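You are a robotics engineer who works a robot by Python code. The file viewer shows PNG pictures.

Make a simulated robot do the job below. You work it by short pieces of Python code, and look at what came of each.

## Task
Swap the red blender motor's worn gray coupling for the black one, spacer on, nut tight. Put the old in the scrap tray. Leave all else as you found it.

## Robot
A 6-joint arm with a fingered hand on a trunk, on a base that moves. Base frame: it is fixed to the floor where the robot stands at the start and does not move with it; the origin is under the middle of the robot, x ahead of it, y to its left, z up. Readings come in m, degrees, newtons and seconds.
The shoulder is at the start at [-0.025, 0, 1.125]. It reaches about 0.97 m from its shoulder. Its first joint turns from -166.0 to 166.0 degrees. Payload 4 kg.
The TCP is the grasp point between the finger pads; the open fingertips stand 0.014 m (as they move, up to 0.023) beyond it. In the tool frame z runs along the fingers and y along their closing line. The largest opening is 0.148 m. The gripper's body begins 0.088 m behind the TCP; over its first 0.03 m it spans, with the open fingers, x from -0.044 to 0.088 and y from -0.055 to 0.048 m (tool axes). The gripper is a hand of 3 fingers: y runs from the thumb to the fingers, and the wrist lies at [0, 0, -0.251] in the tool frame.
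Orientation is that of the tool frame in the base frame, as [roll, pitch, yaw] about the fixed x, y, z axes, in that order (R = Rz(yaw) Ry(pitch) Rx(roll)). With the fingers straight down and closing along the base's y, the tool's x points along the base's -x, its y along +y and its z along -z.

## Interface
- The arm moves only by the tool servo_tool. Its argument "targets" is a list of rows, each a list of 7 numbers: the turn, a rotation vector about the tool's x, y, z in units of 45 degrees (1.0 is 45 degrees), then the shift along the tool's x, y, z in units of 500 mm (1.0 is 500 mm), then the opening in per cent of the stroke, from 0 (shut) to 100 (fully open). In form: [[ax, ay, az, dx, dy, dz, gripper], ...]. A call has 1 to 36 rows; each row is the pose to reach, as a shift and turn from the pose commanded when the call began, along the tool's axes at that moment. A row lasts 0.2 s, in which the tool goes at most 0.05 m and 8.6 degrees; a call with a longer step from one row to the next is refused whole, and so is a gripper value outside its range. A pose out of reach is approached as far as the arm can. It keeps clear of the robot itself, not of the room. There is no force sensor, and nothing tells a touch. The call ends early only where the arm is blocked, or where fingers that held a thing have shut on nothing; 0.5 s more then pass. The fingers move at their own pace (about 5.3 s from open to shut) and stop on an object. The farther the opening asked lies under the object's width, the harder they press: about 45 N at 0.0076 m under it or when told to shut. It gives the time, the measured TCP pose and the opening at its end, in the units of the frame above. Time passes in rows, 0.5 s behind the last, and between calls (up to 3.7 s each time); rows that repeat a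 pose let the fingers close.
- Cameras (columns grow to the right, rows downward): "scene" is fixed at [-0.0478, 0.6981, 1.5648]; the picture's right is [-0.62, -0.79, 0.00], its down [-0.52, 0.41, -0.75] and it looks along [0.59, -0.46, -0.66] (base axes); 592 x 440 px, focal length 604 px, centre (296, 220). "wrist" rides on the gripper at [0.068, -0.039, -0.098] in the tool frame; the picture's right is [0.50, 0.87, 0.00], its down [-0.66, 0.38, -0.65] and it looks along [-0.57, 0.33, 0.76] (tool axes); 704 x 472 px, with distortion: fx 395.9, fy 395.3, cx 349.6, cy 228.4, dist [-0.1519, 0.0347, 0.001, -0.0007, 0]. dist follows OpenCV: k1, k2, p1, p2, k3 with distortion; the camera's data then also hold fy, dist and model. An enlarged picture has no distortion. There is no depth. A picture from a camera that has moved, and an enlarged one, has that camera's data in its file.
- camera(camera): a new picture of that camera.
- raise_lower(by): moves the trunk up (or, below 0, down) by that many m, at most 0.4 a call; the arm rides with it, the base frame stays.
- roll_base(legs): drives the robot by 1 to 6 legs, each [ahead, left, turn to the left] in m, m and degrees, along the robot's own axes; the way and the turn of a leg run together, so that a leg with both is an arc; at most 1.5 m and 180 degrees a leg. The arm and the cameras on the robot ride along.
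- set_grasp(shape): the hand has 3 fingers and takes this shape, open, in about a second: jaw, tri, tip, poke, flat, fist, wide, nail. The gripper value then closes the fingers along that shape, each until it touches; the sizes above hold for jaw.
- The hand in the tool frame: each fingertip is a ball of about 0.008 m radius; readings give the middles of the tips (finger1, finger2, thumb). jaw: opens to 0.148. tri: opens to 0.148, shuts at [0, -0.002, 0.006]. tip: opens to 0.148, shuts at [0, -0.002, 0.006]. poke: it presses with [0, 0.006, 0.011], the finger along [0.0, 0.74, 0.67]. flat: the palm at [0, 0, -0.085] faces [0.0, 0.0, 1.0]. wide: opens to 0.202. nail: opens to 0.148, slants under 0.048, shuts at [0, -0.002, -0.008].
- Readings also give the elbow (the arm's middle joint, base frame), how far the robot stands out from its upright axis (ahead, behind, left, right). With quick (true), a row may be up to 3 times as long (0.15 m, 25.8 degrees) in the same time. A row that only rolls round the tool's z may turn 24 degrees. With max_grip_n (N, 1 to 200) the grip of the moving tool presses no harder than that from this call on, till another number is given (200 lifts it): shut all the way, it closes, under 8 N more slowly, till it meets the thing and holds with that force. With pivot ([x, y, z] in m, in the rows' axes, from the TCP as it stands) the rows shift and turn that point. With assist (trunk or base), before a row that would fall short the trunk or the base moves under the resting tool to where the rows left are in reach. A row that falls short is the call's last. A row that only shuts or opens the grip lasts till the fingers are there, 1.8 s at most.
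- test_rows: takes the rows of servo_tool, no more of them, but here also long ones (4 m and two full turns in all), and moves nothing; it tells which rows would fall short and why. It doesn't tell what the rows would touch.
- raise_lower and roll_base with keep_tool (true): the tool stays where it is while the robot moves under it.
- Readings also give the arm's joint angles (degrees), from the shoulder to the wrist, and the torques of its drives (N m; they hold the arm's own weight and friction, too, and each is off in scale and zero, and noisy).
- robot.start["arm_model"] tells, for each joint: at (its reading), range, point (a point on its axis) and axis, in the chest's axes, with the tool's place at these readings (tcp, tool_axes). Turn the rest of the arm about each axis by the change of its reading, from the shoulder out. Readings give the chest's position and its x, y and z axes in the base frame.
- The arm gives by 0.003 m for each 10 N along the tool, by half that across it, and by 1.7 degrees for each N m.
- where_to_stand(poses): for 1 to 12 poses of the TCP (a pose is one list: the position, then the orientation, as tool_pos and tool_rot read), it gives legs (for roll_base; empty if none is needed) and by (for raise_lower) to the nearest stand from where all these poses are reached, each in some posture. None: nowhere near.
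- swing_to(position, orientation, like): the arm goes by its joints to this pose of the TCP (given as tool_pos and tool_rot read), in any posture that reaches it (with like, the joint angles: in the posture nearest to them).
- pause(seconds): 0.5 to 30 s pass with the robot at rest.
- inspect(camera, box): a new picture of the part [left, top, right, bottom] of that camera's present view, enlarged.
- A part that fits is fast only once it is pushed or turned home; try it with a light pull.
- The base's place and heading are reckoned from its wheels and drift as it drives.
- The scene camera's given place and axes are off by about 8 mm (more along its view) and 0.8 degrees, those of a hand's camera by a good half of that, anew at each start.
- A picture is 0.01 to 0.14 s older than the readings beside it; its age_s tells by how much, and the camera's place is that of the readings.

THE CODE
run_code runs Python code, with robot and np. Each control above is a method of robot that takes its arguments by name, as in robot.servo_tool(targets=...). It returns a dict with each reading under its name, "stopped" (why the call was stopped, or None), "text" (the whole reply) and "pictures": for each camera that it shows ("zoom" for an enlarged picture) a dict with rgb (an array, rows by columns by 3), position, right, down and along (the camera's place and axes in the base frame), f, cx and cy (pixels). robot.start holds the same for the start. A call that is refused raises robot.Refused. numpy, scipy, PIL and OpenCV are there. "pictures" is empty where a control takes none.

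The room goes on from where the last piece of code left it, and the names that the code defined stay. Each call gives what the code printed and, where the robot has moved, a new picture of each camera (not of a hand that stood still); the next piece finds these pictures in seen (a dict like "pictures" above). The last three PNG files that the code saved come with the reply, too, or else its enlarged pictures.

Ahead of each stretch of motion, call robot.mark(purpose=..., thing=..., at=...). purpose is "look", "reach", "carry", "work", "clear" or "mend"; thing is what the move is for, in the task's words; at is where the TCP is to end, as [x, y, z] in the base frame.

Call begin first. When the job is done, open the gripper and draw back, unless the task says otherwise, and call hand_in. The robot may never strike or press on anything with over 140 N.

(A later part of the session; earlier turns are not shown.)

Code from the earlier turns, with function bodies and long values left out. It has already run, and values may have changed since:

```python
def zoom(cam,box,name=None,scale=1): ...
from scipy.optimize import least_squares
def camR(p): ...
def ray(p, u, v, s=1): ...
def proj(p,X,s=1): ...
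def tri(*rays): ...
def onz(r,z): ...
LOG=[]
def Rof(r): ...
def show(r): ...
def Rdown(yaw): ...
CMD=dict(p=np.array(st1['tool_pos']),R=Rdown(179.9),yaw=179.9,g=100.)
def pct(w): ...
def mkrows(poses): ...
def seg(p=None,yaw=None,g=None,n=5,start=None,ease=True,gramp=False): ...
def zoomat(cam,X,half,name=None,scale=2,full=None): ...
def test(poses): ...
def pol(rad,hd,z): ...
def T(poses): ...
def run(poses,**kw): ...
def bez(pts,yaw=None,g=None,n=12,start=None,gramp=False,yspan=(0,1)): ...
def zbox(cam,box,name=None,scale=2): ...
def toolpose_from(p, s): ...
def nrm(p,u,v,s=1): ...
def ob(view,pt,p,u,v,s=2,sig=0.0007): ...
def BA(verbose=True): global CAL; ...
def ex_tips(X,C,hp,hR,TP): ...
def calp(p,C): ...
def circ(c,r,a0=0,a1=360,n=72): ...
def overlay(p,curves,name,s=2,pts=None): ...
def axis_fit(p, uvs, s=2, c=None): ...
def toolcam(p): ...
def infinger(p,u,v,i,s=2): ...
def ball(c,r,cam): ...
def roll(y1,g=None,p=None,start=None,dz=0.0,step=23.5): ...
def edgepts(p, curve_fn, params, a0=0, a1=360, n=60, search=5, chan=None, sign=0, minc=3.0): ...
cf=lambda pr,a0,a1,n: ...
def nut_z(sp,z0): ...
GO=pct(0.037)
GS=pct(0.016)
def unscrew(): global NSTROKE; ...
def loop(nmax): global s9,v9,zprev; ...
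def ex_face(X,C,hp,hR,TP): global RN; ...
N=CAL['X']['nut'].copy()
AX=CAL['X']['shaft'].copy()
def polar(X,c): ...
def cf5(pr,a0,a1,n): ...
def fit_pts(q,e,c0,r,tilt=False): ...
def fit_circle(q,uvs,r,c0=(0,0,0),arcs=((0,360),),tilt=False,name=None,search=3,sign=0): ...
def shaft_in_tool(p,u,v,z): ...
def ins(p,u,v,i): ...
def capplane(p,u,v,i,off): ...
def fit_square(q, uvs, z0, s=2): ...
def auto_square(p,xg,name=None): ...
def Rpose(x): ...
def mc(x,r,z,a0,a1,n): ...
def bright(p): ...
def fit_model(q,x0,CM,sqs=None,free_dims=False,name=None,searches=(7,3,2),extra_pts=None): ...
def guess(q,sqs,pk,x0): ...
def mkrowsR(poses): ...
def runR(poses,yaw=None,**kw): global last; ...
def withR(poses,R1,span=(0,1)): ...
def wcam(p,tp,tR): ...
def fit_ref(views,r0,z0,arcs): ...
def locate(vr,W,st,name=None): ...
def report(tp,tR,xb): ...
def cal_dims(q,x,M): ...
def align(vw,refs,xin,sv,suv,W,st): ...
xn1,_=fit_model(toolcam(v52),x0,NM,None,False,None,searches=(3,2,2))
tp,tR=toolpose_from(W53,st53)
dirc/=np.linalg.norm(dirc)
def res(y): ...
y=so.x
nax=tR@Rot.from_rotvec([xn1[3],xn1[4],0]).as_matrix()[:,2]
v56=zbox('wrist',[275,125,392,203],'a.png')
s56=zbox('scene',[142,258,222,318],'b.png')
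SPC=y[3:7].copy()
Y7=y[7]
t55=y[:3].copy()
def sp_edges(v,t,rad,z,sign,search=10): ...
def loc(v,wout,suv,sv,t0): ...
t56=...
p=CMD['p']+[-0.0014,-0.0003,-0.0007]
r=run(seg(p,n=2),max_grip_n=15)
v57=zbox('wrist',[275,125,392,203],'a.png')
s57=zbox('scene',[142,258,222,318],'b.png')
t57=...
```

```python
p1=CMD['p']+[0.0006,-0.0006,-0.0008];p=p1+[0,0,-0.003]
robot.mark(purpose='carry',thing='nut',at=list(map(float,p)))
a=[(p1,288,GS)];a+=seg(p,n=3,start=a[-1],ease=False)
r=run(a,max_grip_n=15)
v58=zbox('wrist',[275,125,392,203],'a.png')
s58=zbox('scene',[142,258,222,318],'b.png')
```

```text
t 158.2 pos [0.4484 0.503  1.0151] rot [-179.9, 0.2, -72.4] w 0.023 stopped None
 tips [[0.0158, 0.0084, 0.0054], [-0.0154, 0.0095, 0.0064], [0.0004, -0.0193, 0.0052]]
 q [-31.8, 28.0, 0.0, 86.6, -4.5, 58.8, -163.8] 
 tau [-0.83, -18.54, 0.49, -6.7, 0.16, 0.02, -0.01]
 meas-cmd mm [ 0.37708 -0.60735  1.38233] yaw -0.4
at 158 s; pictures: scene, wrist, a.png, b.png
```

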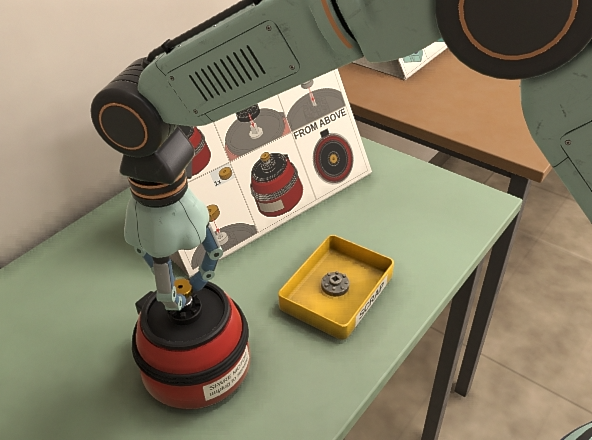

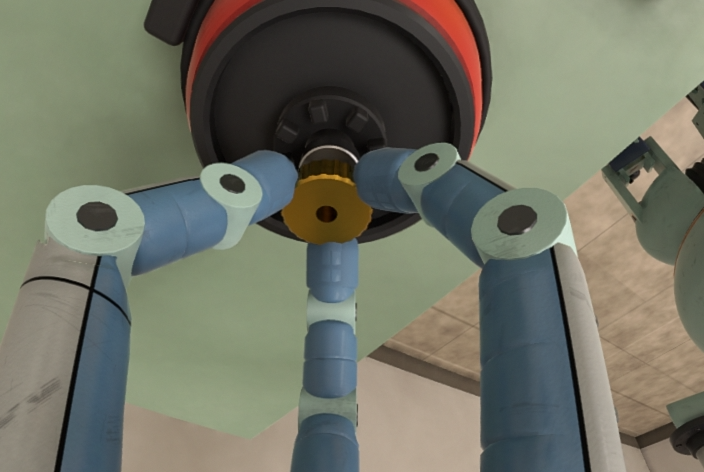

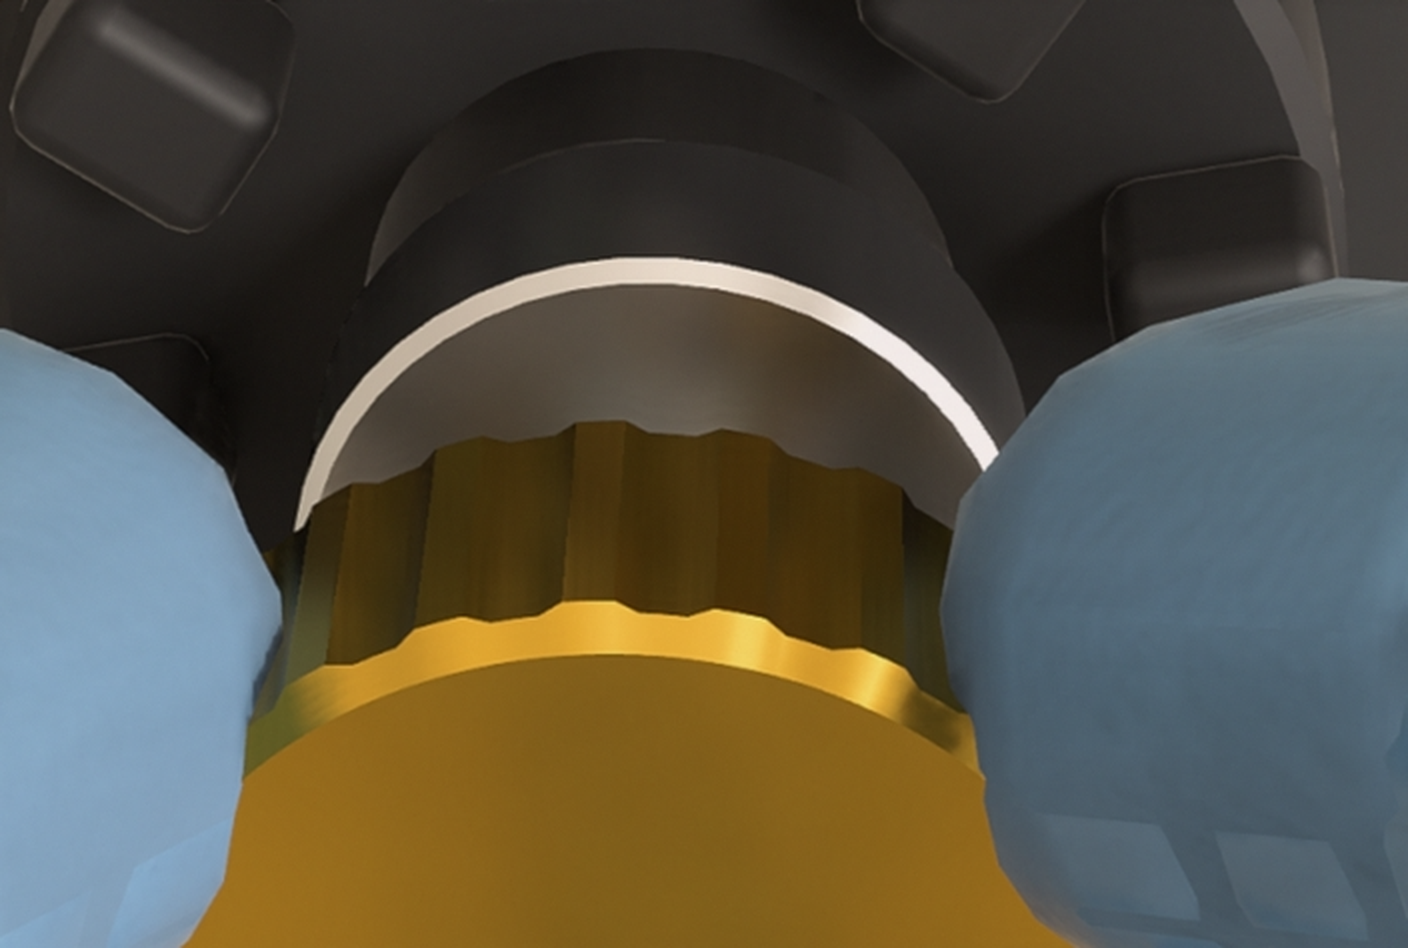

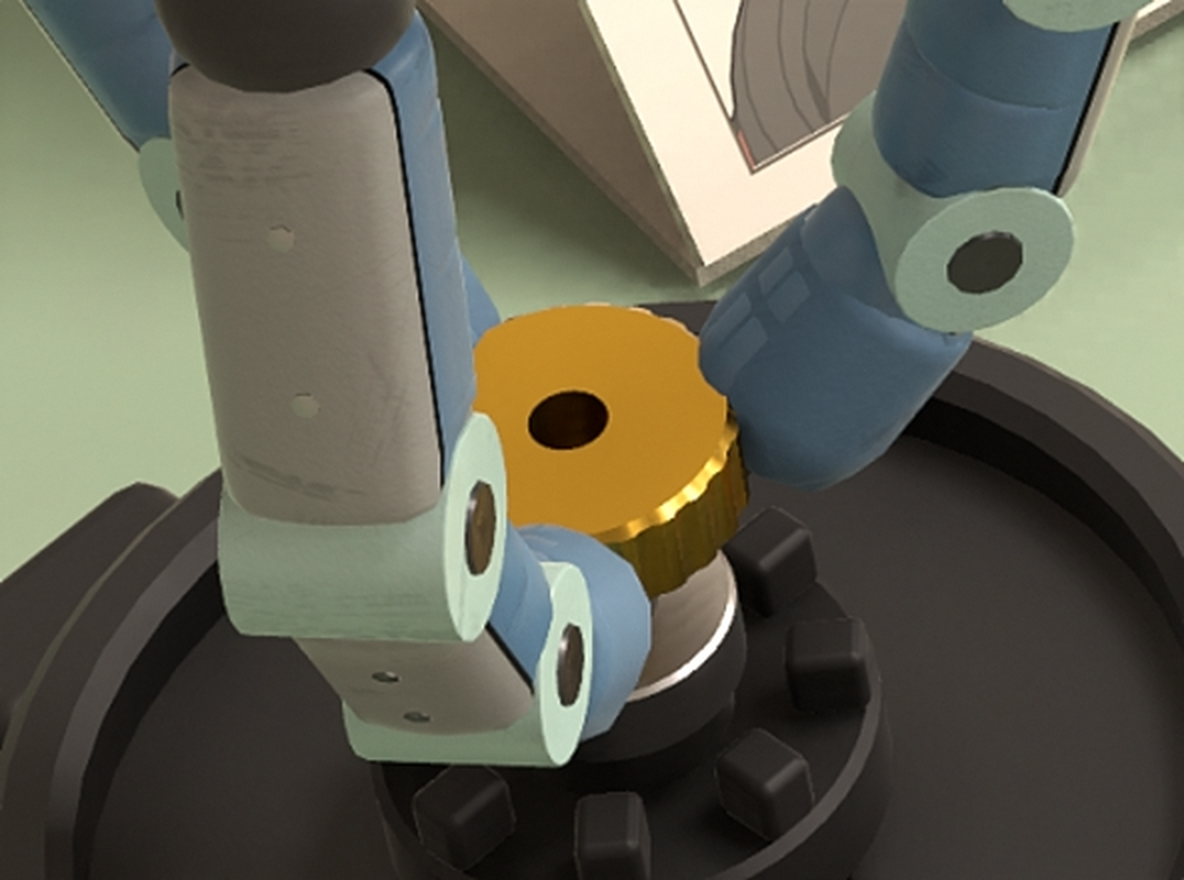

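```python
t58=loc(v58,[(295,520),(330,425),(410,338),(525,277),(648,257),(780,278),(900,348),(960,402),(998,455)],[568,419.5],s58,t57)
print((t58-t57)*1e3)
print((nut_z(s58,1.0147)-N[2])*1e3)
print(onz(ray(calp(s58,CAL['C']['scene']),568,419.5,2),1.0147)-AX)
for c,l in LOG[:22]: print(np.round(c['p'],4),c['yaw'],round(c['g']),l['tool_pos'],l['fingertips'],l['joint torques'])
```

```text
[ 0.9  0.6 -0.2  0.3  0.7  0.4 -2.  -1.1 -0.4  2.2  0.1]
tool [0.44958 0.50117 1.01439] -cmd [ 1.55372 -2.44225  0.67159] nut top-AX [-0.40209 -0.36102 10.6934 ] bottom-AX [-0.27601 -0.22173 -3.10532]
[ 0.45101 -1.01007 -4.07787]
8.50834266078282
[-0.0008  -0.00007  0.01124]
[0.425 0.497 1.1  ] 60.0 47 [0.1561, 0.6023, 1.1205] [[0.0398, 0.0227, 0.006], [-0.0387, 0.0229, 0.0065], [0.0002, -0.0509, 0.0057]] [-1.14, -11.4, 0.57, -6.99, 0.05, 0.03, 0.01]
[0.425 0.497 1.09 ] 50.0 41 [0.4265, 0.4974, 1.0911] [[0.0319, 0.0191, 0.0057], [-0.0318, 0.0187, 0.0063], [0.0005, -0.0379, 0.006]] [-0.97, -17.4, 0.49, -7.12, 0.06, -0.11, -0.06]
[0.4497 0.502  1.035 ] -42.0 31 [0.4491, 0.5007, 1.0356] [[0.0274, 0.0142, 0.0053], [-0.0265, 0.0146, 0.0058], [0.0011, -0.0308, 0.0069]] [-1.09, -18.74, 0.41, -7.41, 0.03, 0.02, -0.05]
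[0.4498 0.503  1.0052] -42.0 11 [0.4495, 0.5019, 1.0047] [[0.0161, 0.0099, 0.0039], [-0.0144, 0.0106, 0.0045], [-0.0003, -0.0179, 0.0033]] [-0.08, -20.08, 0.45, -7.64, -0.09, 0.38, 0.0]
[0.4498 0.503  1.0052] -20 11 [0.4506, 0.5018, 1.0049] [[0.014, 0.0112, 0.0037], [-0.0164, 0.0068, 0.004], [-0.0003, -0.0179, 0.0033]] [-0.47, -19.54, 0.57, -6.82, 0.17, 0.04, -0.02]
[0.4498 0.503  1.0052] 288.0 11 [0.4493, 0.5016, 1.0065] [[0.0158, 0.0089, 0.0052], [-0.0166, 0.009, 0.0047], [0.0001, -0.0189, 0.0052]] [-0.55, -16.89, 0.5, -5.88, 0.02, 0.2, -0.09]
[0.4498 0.503  1.0076] 288.0 11 [0.4502, 0.501, 1.0077] [[0.016, 0.009, 0.0038], [-0.0157, 0.0101, 0.0036], [0.0, -0.0189, 0.0036]] [-0.96, -20.5, 0.58, -8.8, 0.23, -0.88, -0.05]
[0.4498 0.503  1.0085] 288.0 11 [0.4499, 0.5015, 1.0092] [[0.016, 0.009, 0.0038], [-0.0164, 0.0088, 0.0039], [0.0003, -0.0205, 0.0033]] [-0.87, -20.28, 0.57, -7.78, 0.13, -0.37, -0.03]
[0.4498 0.503  1.0095] 288.0 11 [0.4494, 0.5013, 1.0097] [[0.0163, 0.0091, 0.0054], [-0.0154, 0.01, 0.0054], [0.0001, -0.0197, 0.0056]] [-0.96, -18.94, 0.45, -7.26, -0.02, 0.06, -0.04]
[0.4498 0.503  1.0104] 288.0 11 [0.4486, 0.5025, 1.0117] [[0.0149, 0.0086, 0.0052], [-0.0162, 0.0096, 0.0058], [0.0003, -0.0189, 0.0049]] [-0.26, -18.4, 0.58, -7.21, 0.1, -0.04, -0.01]
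[0.4498 0.503  1.0354] 288 11 [0.4513, 0.5027, 1.0352] [[0.0149, 0.0086, 0.0052], [-0.0168, 0.0091, 0.0062], [-0.0005, -0.0194, 0.0058]] [-0.96, -18.22, 0.5, -7.48, 0.1, 0.0, -0.04]
[0.292 0.447 0.885] 235.0 11 [0.2906, 0.4463, 0.8839] [[0.0149, 0.0086, 0.0052], [-0.0152, 0.0101, 0.0058], [-0.0005, -0.0194, 0.0058]] [-0.39, -15.26, 0.43, -4.42, 0.09, -0.08, -0.09]
[0.292 0.447 0.866] 235 11 [0.2936, 0.4462, 0.8663] [[0.0149, 0.0086, 0.0052], [-0.0152, 0.0101, 0.0058], [-0.0005, -0.0194, 0.0058]] [-0.31, -15.58, 0.41, -4.12, 0.04, -0.04, 0.02]
[0.292  0.447  0.8638] 235 11 [0.2934, 0.4458, 0.8658] [[0.0149, 0.0086, 0.0052], [-0.0152, 0.0101, 0.0058], [-0.0005, -0.0194, 0.0058]] [-0.39, -14.25, 0.56, -3.6, 0.07, 0.0, -0.03]
[0.292  0.447  0.8938] 235 27 [0.2918, 0.4485, 0.8939] [[0.0235, 0.0136, 0.006], [-0.0223, 0.0138, 0.0059], [0.0003, -0.0277, 0.006]] [-0.13, -14.11, 0.48, -4.69, 0.17, 0.08, -0.07]
[0.4497 0.5031 0.9953] 245 23 [0.4486, 0.5008, 0.9946] [[0.0206, 0.0121, 0.006], [-0.0226, 0.0122, 0.0061], [-0.0002, -0.0247, 0.0071]] [-0.91, -18.14, 0.43, -7.04, 0.08, 0.01, -0.01]
[0.4505 0.5041 0.9963] 245 8 [0.4512, 0.5038, 0.9961] [[0.0182, 0.0085, 0.006], [-0.0121, 0.0071, 0.0054], [-0.0005, -0.016, 0.0047]] [-0.4, -18.36, 0.5, -7.28, -0.03, -0.66, -0.05]
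[0.4505 0.5041 1.0043] 245 8 [0.4505, 0.502, 1.0045] [[0.0104, 0.0063, 0.0023], [-0.008, 0.0044, 0.0028], [-0.0005, -0.0132, 0.0028]] [-0.58, -18.56, 0.6, -7.06, 0.01, 0.02, -0.03]
[0.4503 0.5038 0.9943] 245 18 [0.4508, 0.5027, 0.9956] [[0.0176, 0.0103, 0.0059], [-0.0179, 0.0095, 0.0047], [-0.0008, -0.0207, 0.0056]] [0.03, -16.64, 0.47, -5.25, 0.04, 0.08, -0.06]
[0.4503 0.5038 0.9943] 245 8 [0.4508, 0.5017, 0.997] [[0.0175, 0.0099, 0.0077], [-0.0114, 0.0059, 0.0016], [0.0003, -0.0189, 0.0058]] [-1.01, -15.96, 0.4, -4.73, 0.27, 0.3, 0.0]
[0.4503 0.5035 0.9976] 245 17 [0.4506, 0.5027, 0.9982] [[0.0181, 0.0097, 0.006], [-0.0187, 0.0112, 0.0061], [-0.0006, -0.0198, 0.0061]] [-0.34, -18.72, 0.53, -7.15, 0.08, 0.04, -0.05]
[0.4503 0.5035 0.9976] 245 12 [0.4506, 0.5028, 0.9997] [[0.013, 0.0075, 0.0039], [-0.0114, 0.0062, 0.0042], [0.0003, -0.0161, 0.0053]] [-0.36, -17.92, 0.64, -6.47, -0.01, 0.01, -0.03]
at 158 s; pictures: none, as the robot has not moved
```

```python
p=np.array([0.4490,0.5036,1.0080])
robot.mark(purpose='carry',thing='nut',at=list(map(float,p)))
r=run(seg(p,n=3),max_grip_n=15)
v59=zbox('wrist',[200,80,460,254],'a.png')
s59=zbox('scene',[145,265,225,325],'b.png')
print((nut_z(s59,1.0096)-N[2])*1e3)
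```

```text
t 159.0 pos [0.4491 0.503  1.0091] rot [-179.9, 0.2, -72.4] w 0.023 stopped None
 tips [[0.0163, 0.009, 0.0061], [-0.0144, 0.0089, 0.0063], [0.0004, -0.0193, 0.0052]]
 q [-31.8, 28.4, 0.0, 86.8, -4.5, 58.2, -163.8] 
 tau [-0.61, -16.9, 0.53, -6.16, 0.25, 0.13, -0.08]
 meas-cmd mm [ 0.1 -0.6  1.1] yaw -0.4
4.116404225037229
at 159 s; pictures: scene, wrist, a.png, b.png
```

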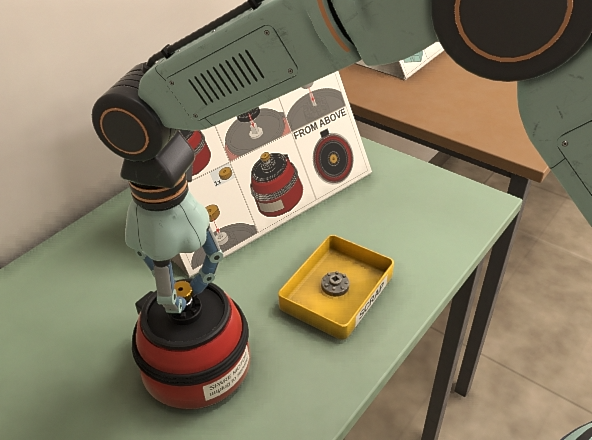

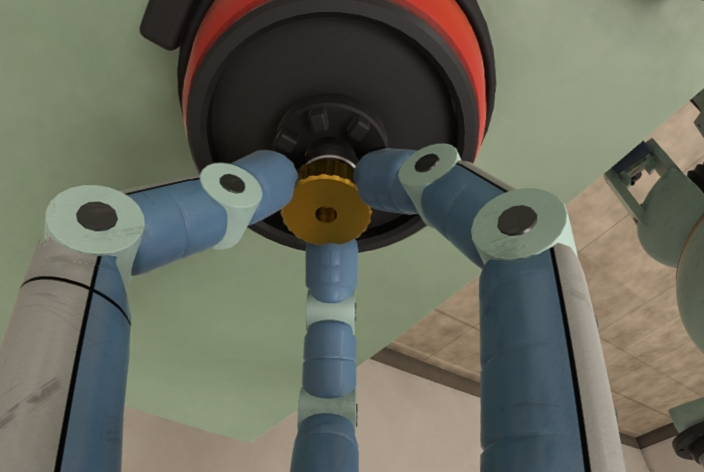

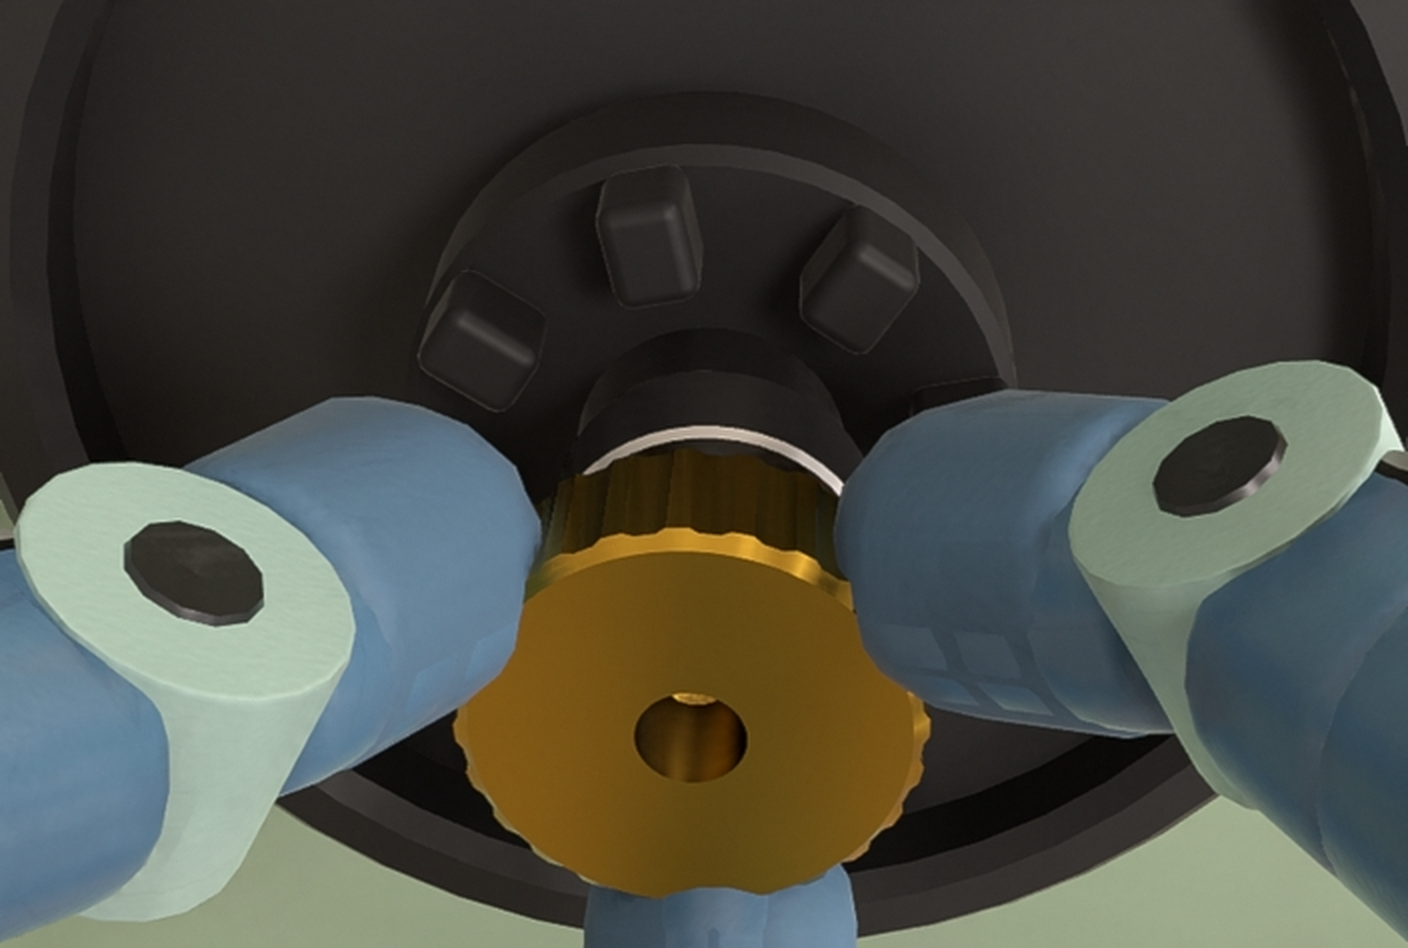

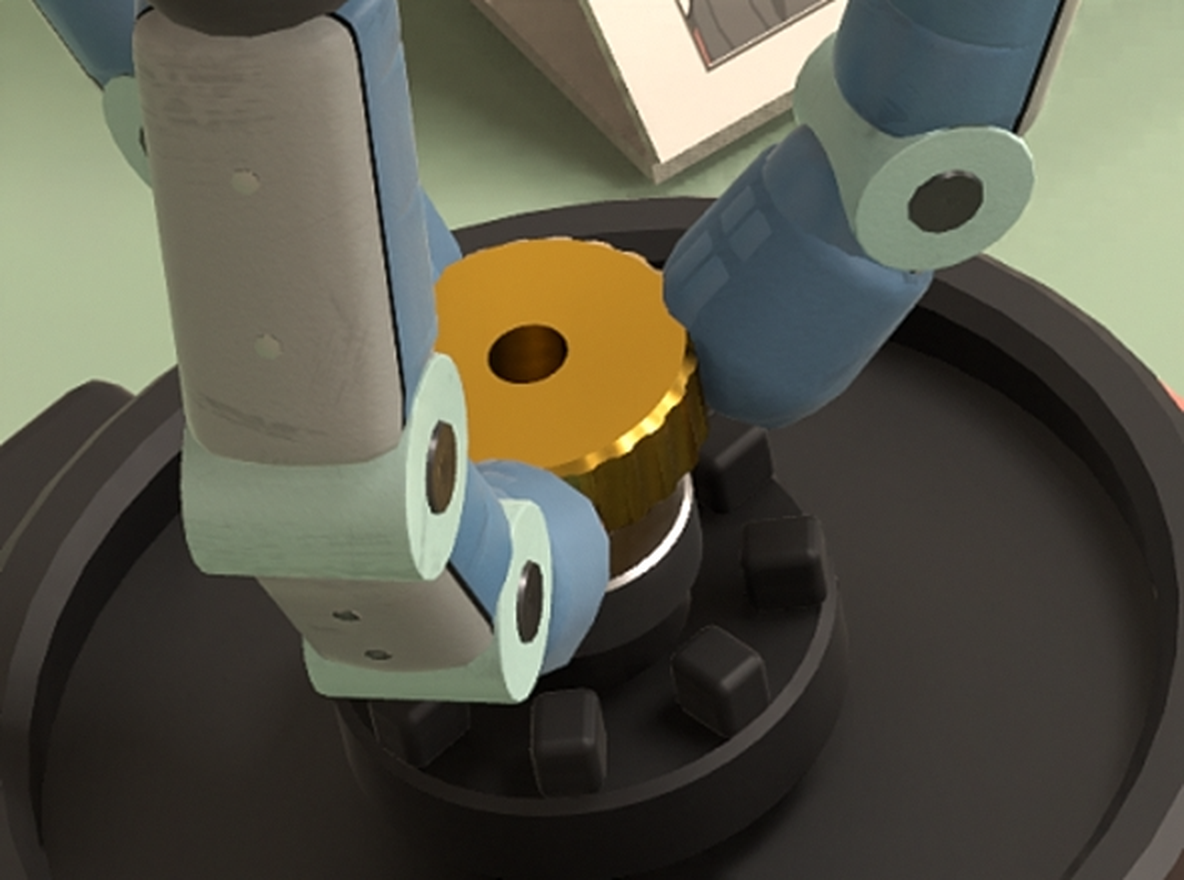

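```python
XYS=np.array([0.4496,0.5032])
p0=CMD['p'].copy()
a=roll(-42,dz=-0.0010)
a=[(np.r_[p0[:2]+(XYS-p0[:2])*min(1,(i+1)/5),q[2]],yw,g) for i,(q,yw,g) in enumerate(a)]
robot.mark(purpose='work',thing='nut',at=list(map(float,a[-1][0])))
r=run(a,max_grip_n=15)
v60=zbox('wrist',[200,80,460,254],'a.png')
a=[(CMD['p'].copy(),-42,GO)];a+=roll(288,start=a[-1],dz=1.0078-CMD['p'][2]);a+=[(a[-1][0],288,GS)]
if not r['stopped']:
    r=run(a,max_grip_n=15)
    s60=zbox('scene',[145,265,225,325],'b.png')
    print((nut_z(s60,1.0086)-N[2])*1e3)
```

```text
t 162.4 pos [0.4495 0.5008 1.008 ] rot [-179.7, -0.2, -42.2] w 0.0241 stopped None
 tips [[0.0164, 0.0094, 0.0045], [-0.0161, 0.0095, 0.0049], [0.0004, -0.0193, 0.0052]]
 q [-31.8, 28.4, 0.0, 87.0, -4.8, 57.9, 166.2] 
 tau [-0.6, -18.19, 0.63, -6.2, -0.03, 0.46, -0.03]
 meas-cmd mm [-0.1 -2.4  1. ] yaw -0.2
t 168.0 pos [0.4507 0.501  1.0069] rot [179.7, 0.1, -72.2] w 0.0267 stopped None
 tips [[0.015, 0.0085, 0.0055], [-0.0175, 0.0104, 0.0049], [0.0004, -0.0193, 0.0052]]
 q [-31.7, 28.8, 0.0, 86.4, -4.6, 58.6, -164.1] 
 tau [-1.09, -19.58, 0.58, -7.58, 0.27, -0.19, -0.06]
 meas-cmd mm [ 1.1 -2.2 -0.9] yaw -0.2
3.2093867494518147
at 168 s; pictures: scene, wrist, a.png, b.png
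```

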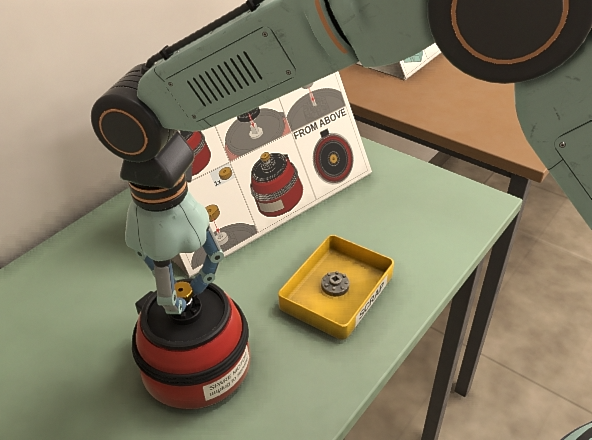

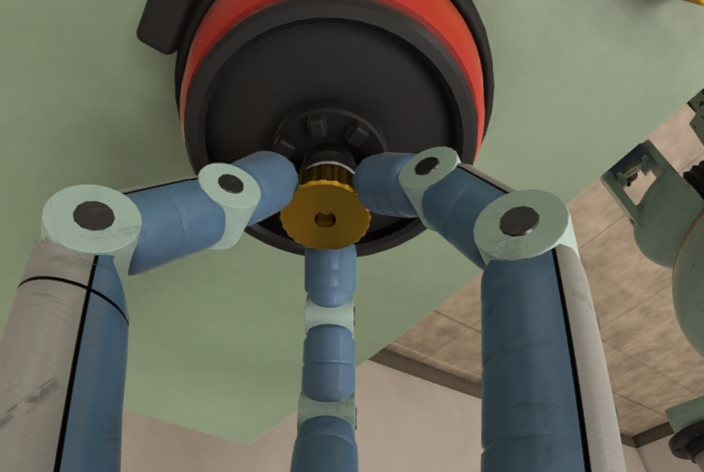

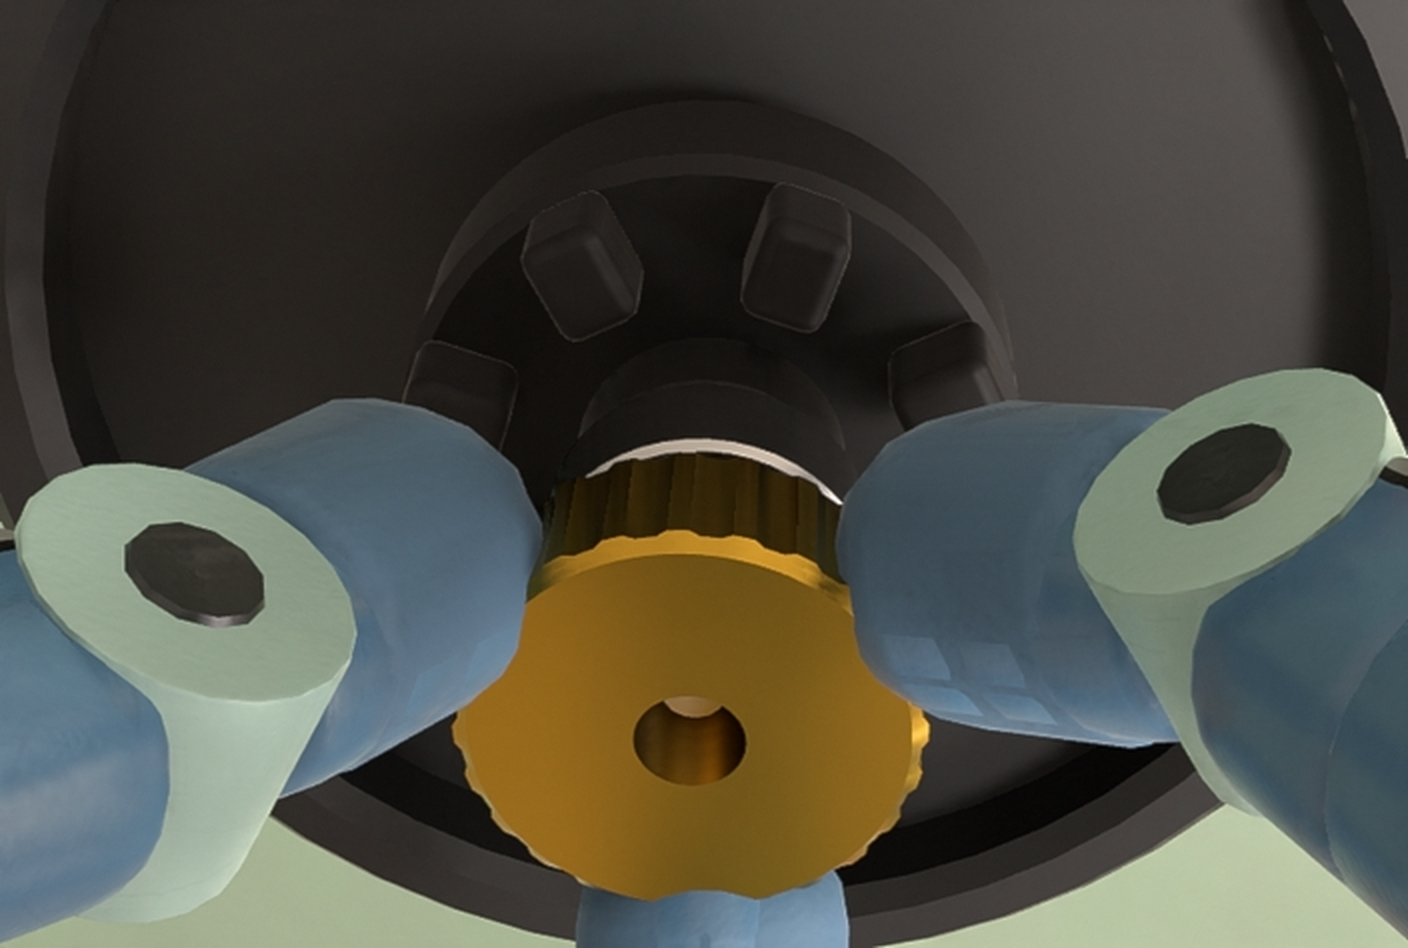

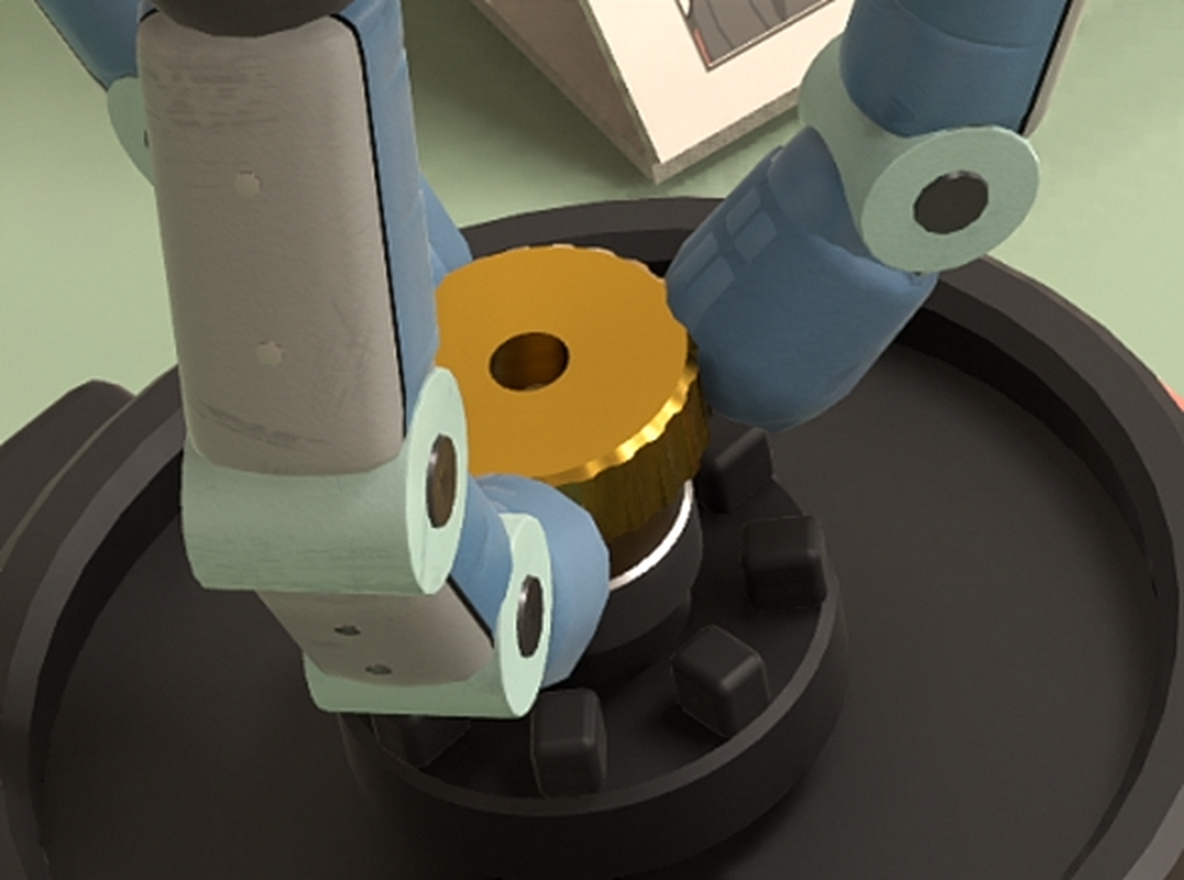

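```python
HN=0.00321
def screw(name):
    global HN
    a=roll(-42,dz=-0.0011)
    zg=N[2]+HN-0.00092+0.0002
    a+=[(a[-1][0].copy(),-42,GO)];a+=roll(288,start=a[-1],dz=zg-a[-1][0][2]);a+=[(a[-1][0],288,GS)]
    robot.mark(purpose='work',thing='nut',at=list(map(float,a[-1][0])))
    r=run(a,max_grip_n=15)
    s=zbox('scene',[145,265,225,325],name)
    h=nut_z(s,N[2]+HN-0.00092)-N[2];print('nut height',h*1e3);ok=abs(HN-h-0.00092)<0.00025 and not r['stopped'];HN=h
    return ok
if screw('a.png'): screw('b.png')
```

```text
t 177.2 pos [0.4501 0.5021 1.0082] rot [179.7, -0.2, -72.0] w 0.0297 stopped None
 tips [[0.0155, 0.0092, 0.0041], [-0.0163, 0.0094, 0.0048], [0.0, -0.02, 0.0046]]
 q [-31.8, 28.8, 0.0, 86.4, -4.8, 58.7, -164.0] 
 tau [0.68, -21.52, 0.54, -8.96, -0.3, -0.41, -0.04]
 meas-cmd mm [ 0.5     -1.1      0.39545] yaw 0.0
nut height 2.313012140857884
t 185.2 pos [0.4506 0.5015 1.0074] rot [-179.9, 0.1, -72.1] w 0.0219 stopped None
 tips [[0.0153, 0.0088, 0.0061], [-0.017, 0.0096, 0.0054], [0.0003, -0.0172, 0.0067]]
 q [-31.6, 28.6, 0.0, 86.7, -4.6, 58.1, -164.2] 
 tau [-0.98, -18.88, 0.59, -6.74, 0.13, 0.32, 0.01]
 meas-cmd mm [ 1.      -1.7      0.49244] yaw -0.1
nut height 1.3718766952117711
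at 185 s; pictures: scene, wrist, a.png, b.png
```

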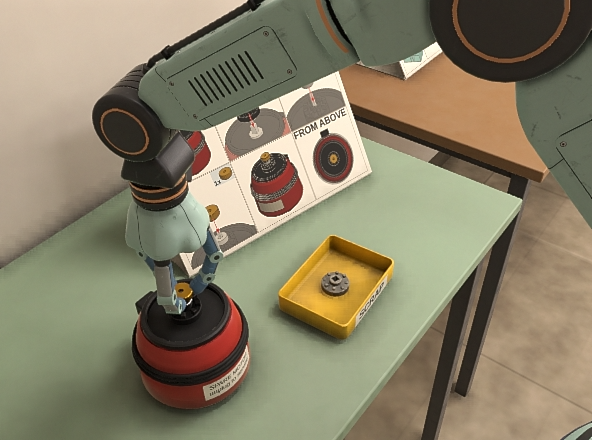

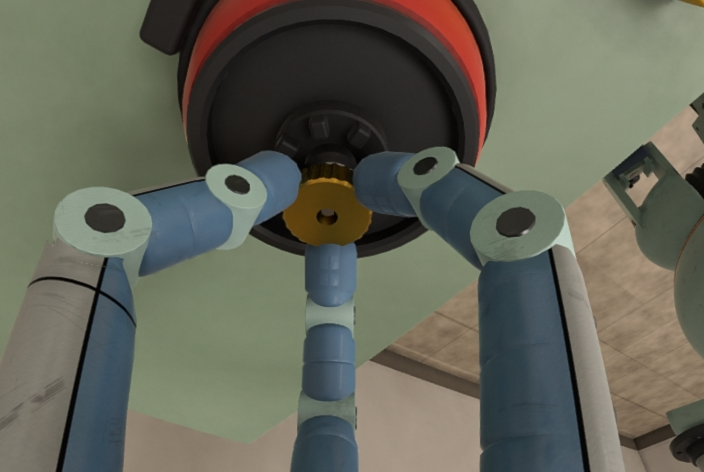

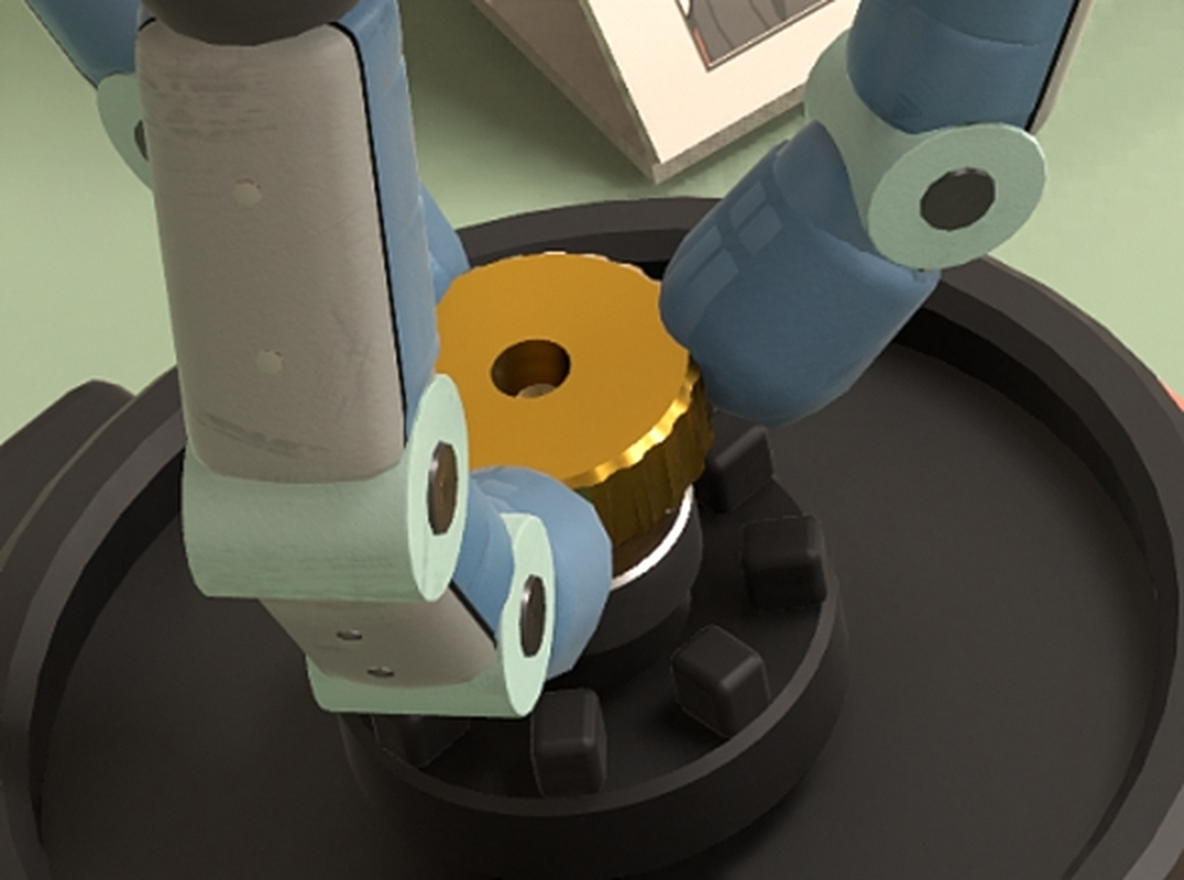

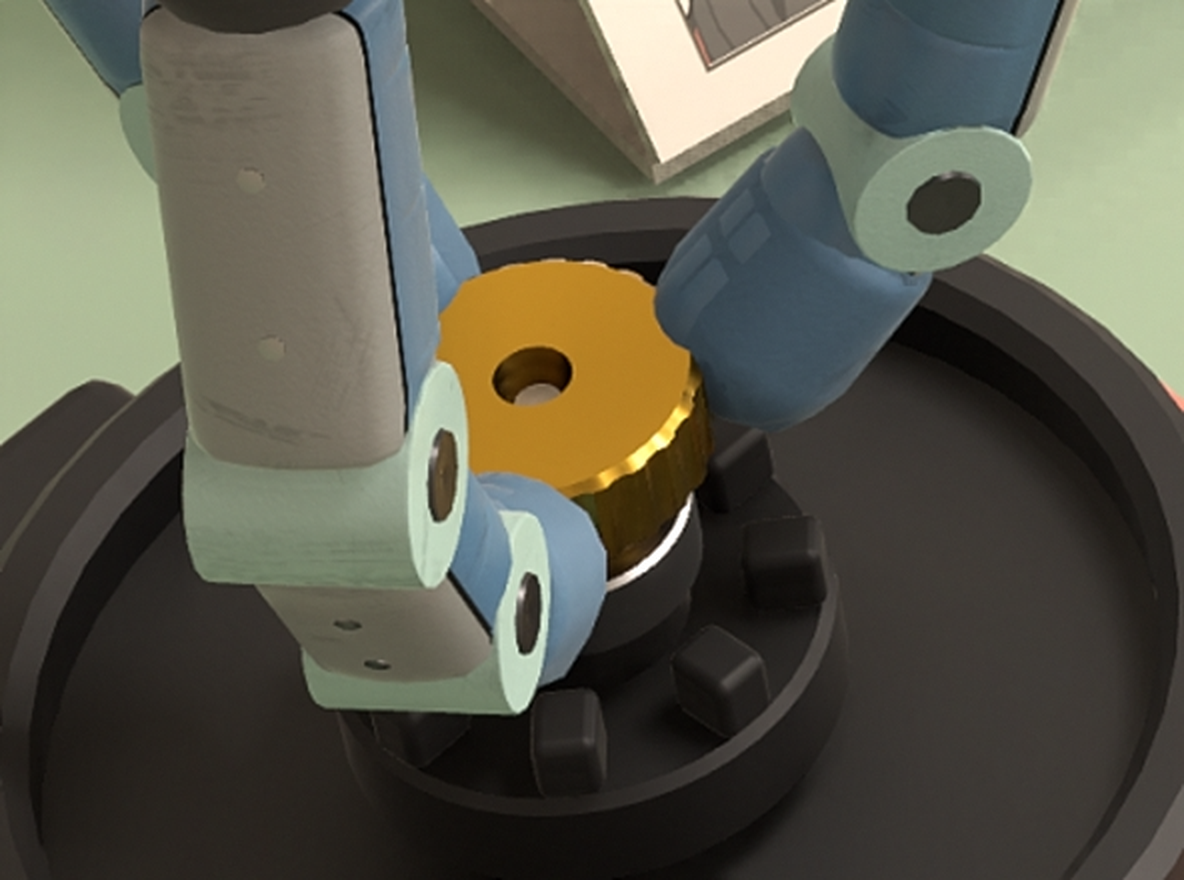

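```python
a=roll(-42,dz=-0.0011)
zg=N[2]+HN-0.00092-0.0008
a+=[(a[-1][0].copy(),-42,GO)];a+=roll(288,start=a[-1],dz=zg-a[-1][0][2]);a+=[(a[-1][0],288,GS)]
robot.mark(purpose='work',thing='nut',at=list(map(float,a[-1][0])))
r=run(a,max_grip_n=15)
s62=zbox('scene',[145,265,225,325],'b.png')
v62=zbox('wrist',[200,80,460,254],'a.png')
HN=nut_z(s62,N[2]+HN-0.00092)-N[2];print('nut height',HN*1e3)
```

```text
t 193.5 pos [0.4485 0.502  1.0073] rot [179.8, -0.2, -72.2] w 0.0289 stopped None
 tips [[0.0163, 0.0092, 0.0039], [-0.0161, 0.0099, 0.0038], [0.0005, -0.0205, 0.0048]]
 q [-31.8, 28.7, 0.0, 86.7, -4.9, 58.3, -163.9] 
 tau [-0.52, -19.74, 0.6, -7.59, 0.01, -0.01, -0.02]
 meas-cmd mm [-1.1     -1.2      2.33358] yaw -0.2
nut height 0.44526177529236044
at 194 s; pictures: scene, wrist, b.png, a.png
```

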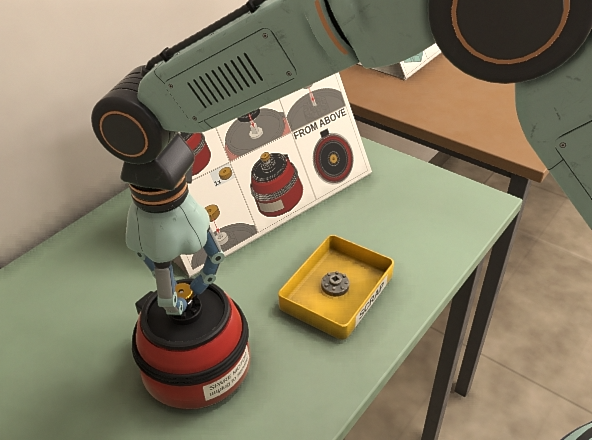

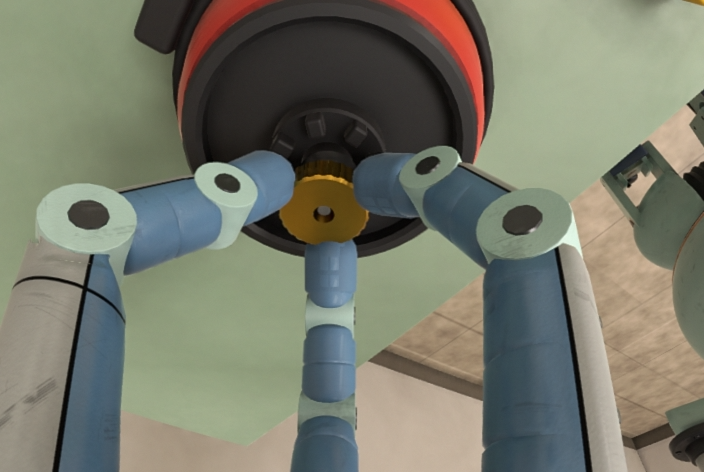

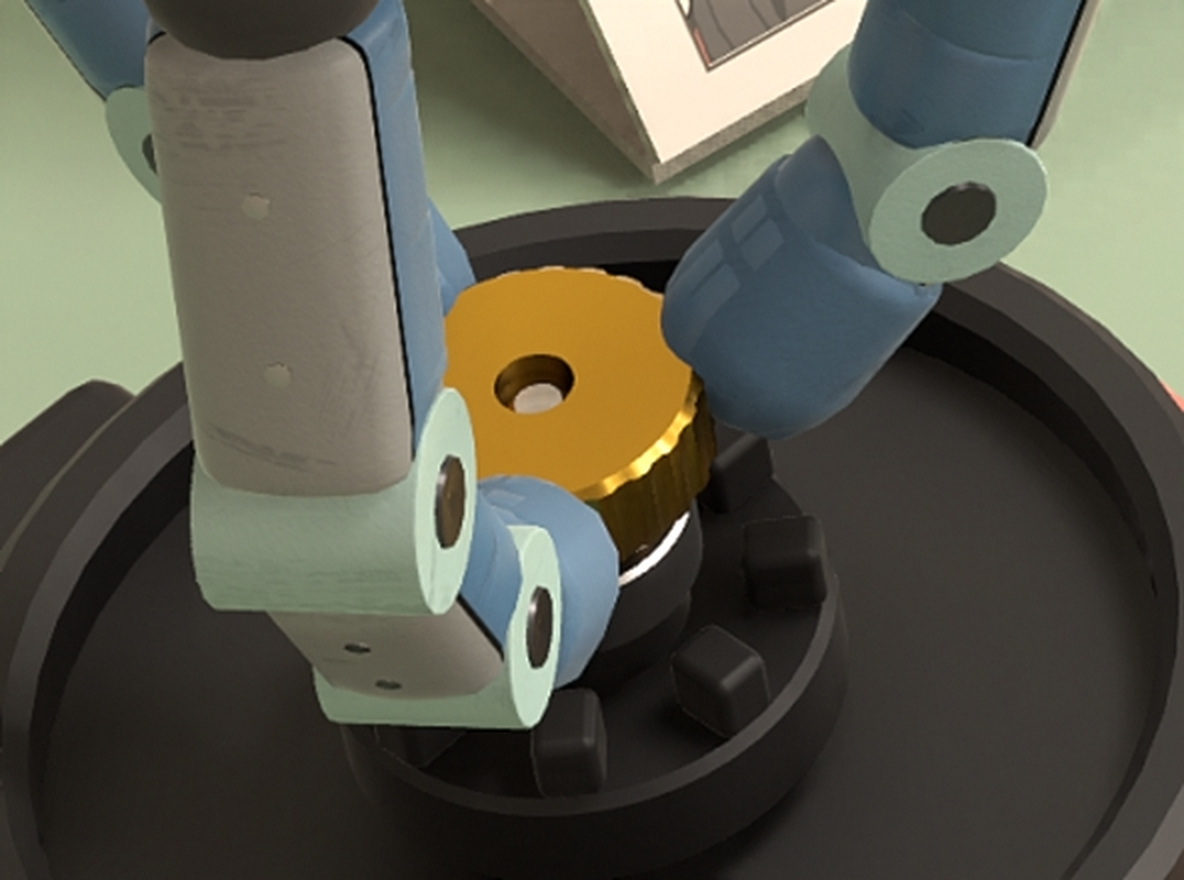

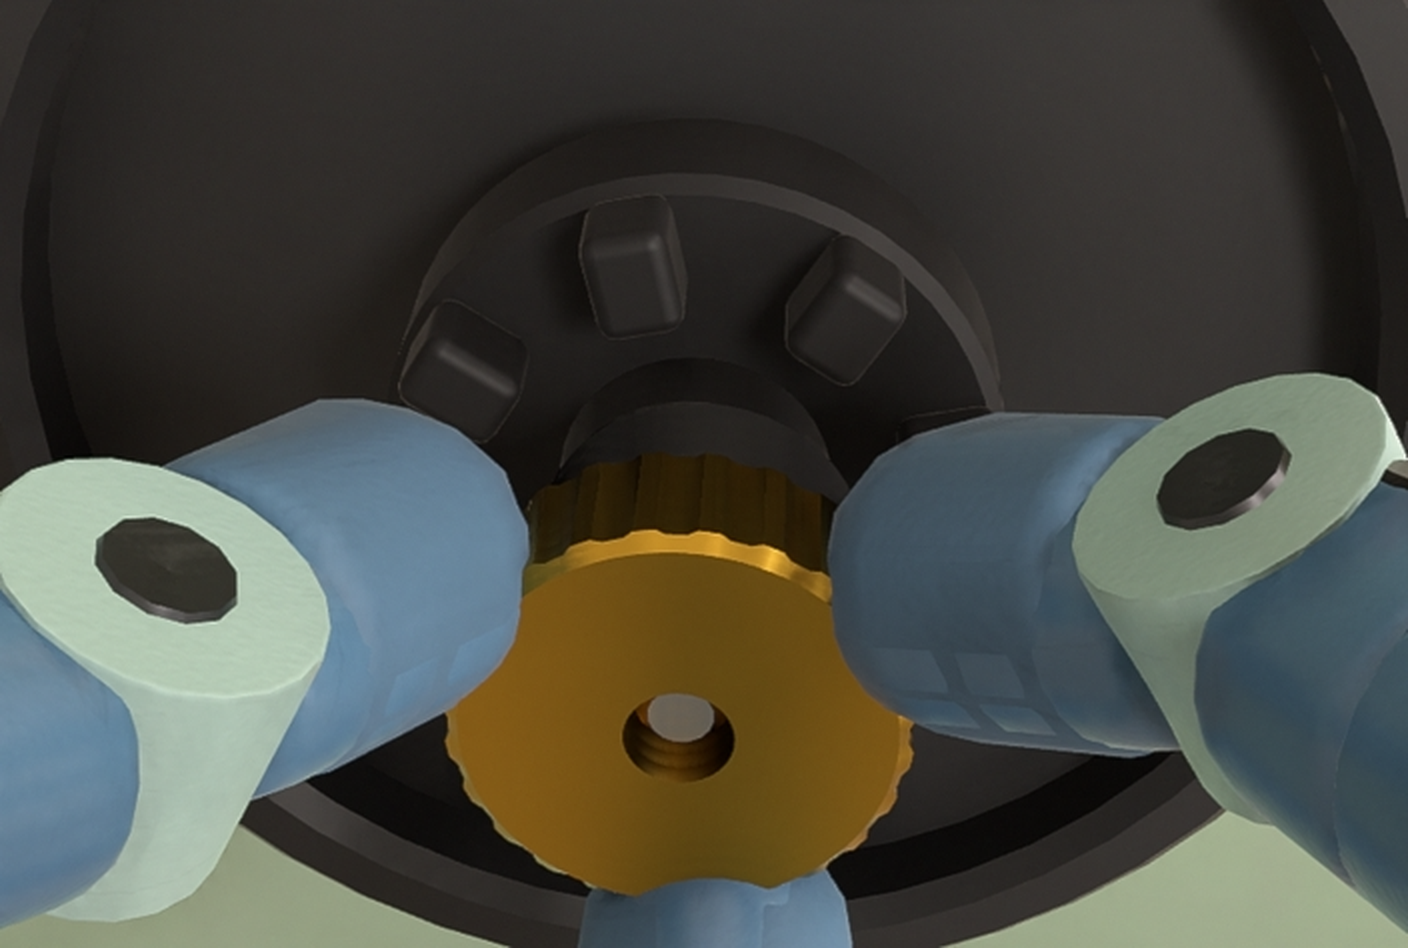

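```python
a=roll(165,dz=-0.0003,step=18)
robot.mark(purpose='work',thing='nut',at=list(map(float,a[-1][0])))
r=run(a,max_grip_n=40)
s63=zbox('scene',[145,265,225,325],'b.png')
v63=zbox('wrist',[200,80,460,254],'a.png')
try: print('nut height',(nut_z(s63,N[2]+0.0001)-N[2])*1e3)
except Exception as e: print(e)
```

```text
t 195.4 pos [0.4495 0.5029 1.0054] rot [179.9, 0.1, 164.8] w 0.029 stopped None
 tips [[0.0152, 0.0082, 0.0037], [-0.0148, 0.0107, 0.004], [0.0005, -0.0177, 0.0031]]
 q [-31.7, 28.8, 0.0, 86.9, -4.7, 57.8, -40.9] 
 tau [1.46, -20.67, 0.54, -7.74, -0.86, -0.05, -0.01]
 meas-cmd mm [-0.1     -0.3      0.73358] yaw -0.2
nut height 0.10979744550598802
at 195 s; pictures: scene, wrist, b.png, a.png
```

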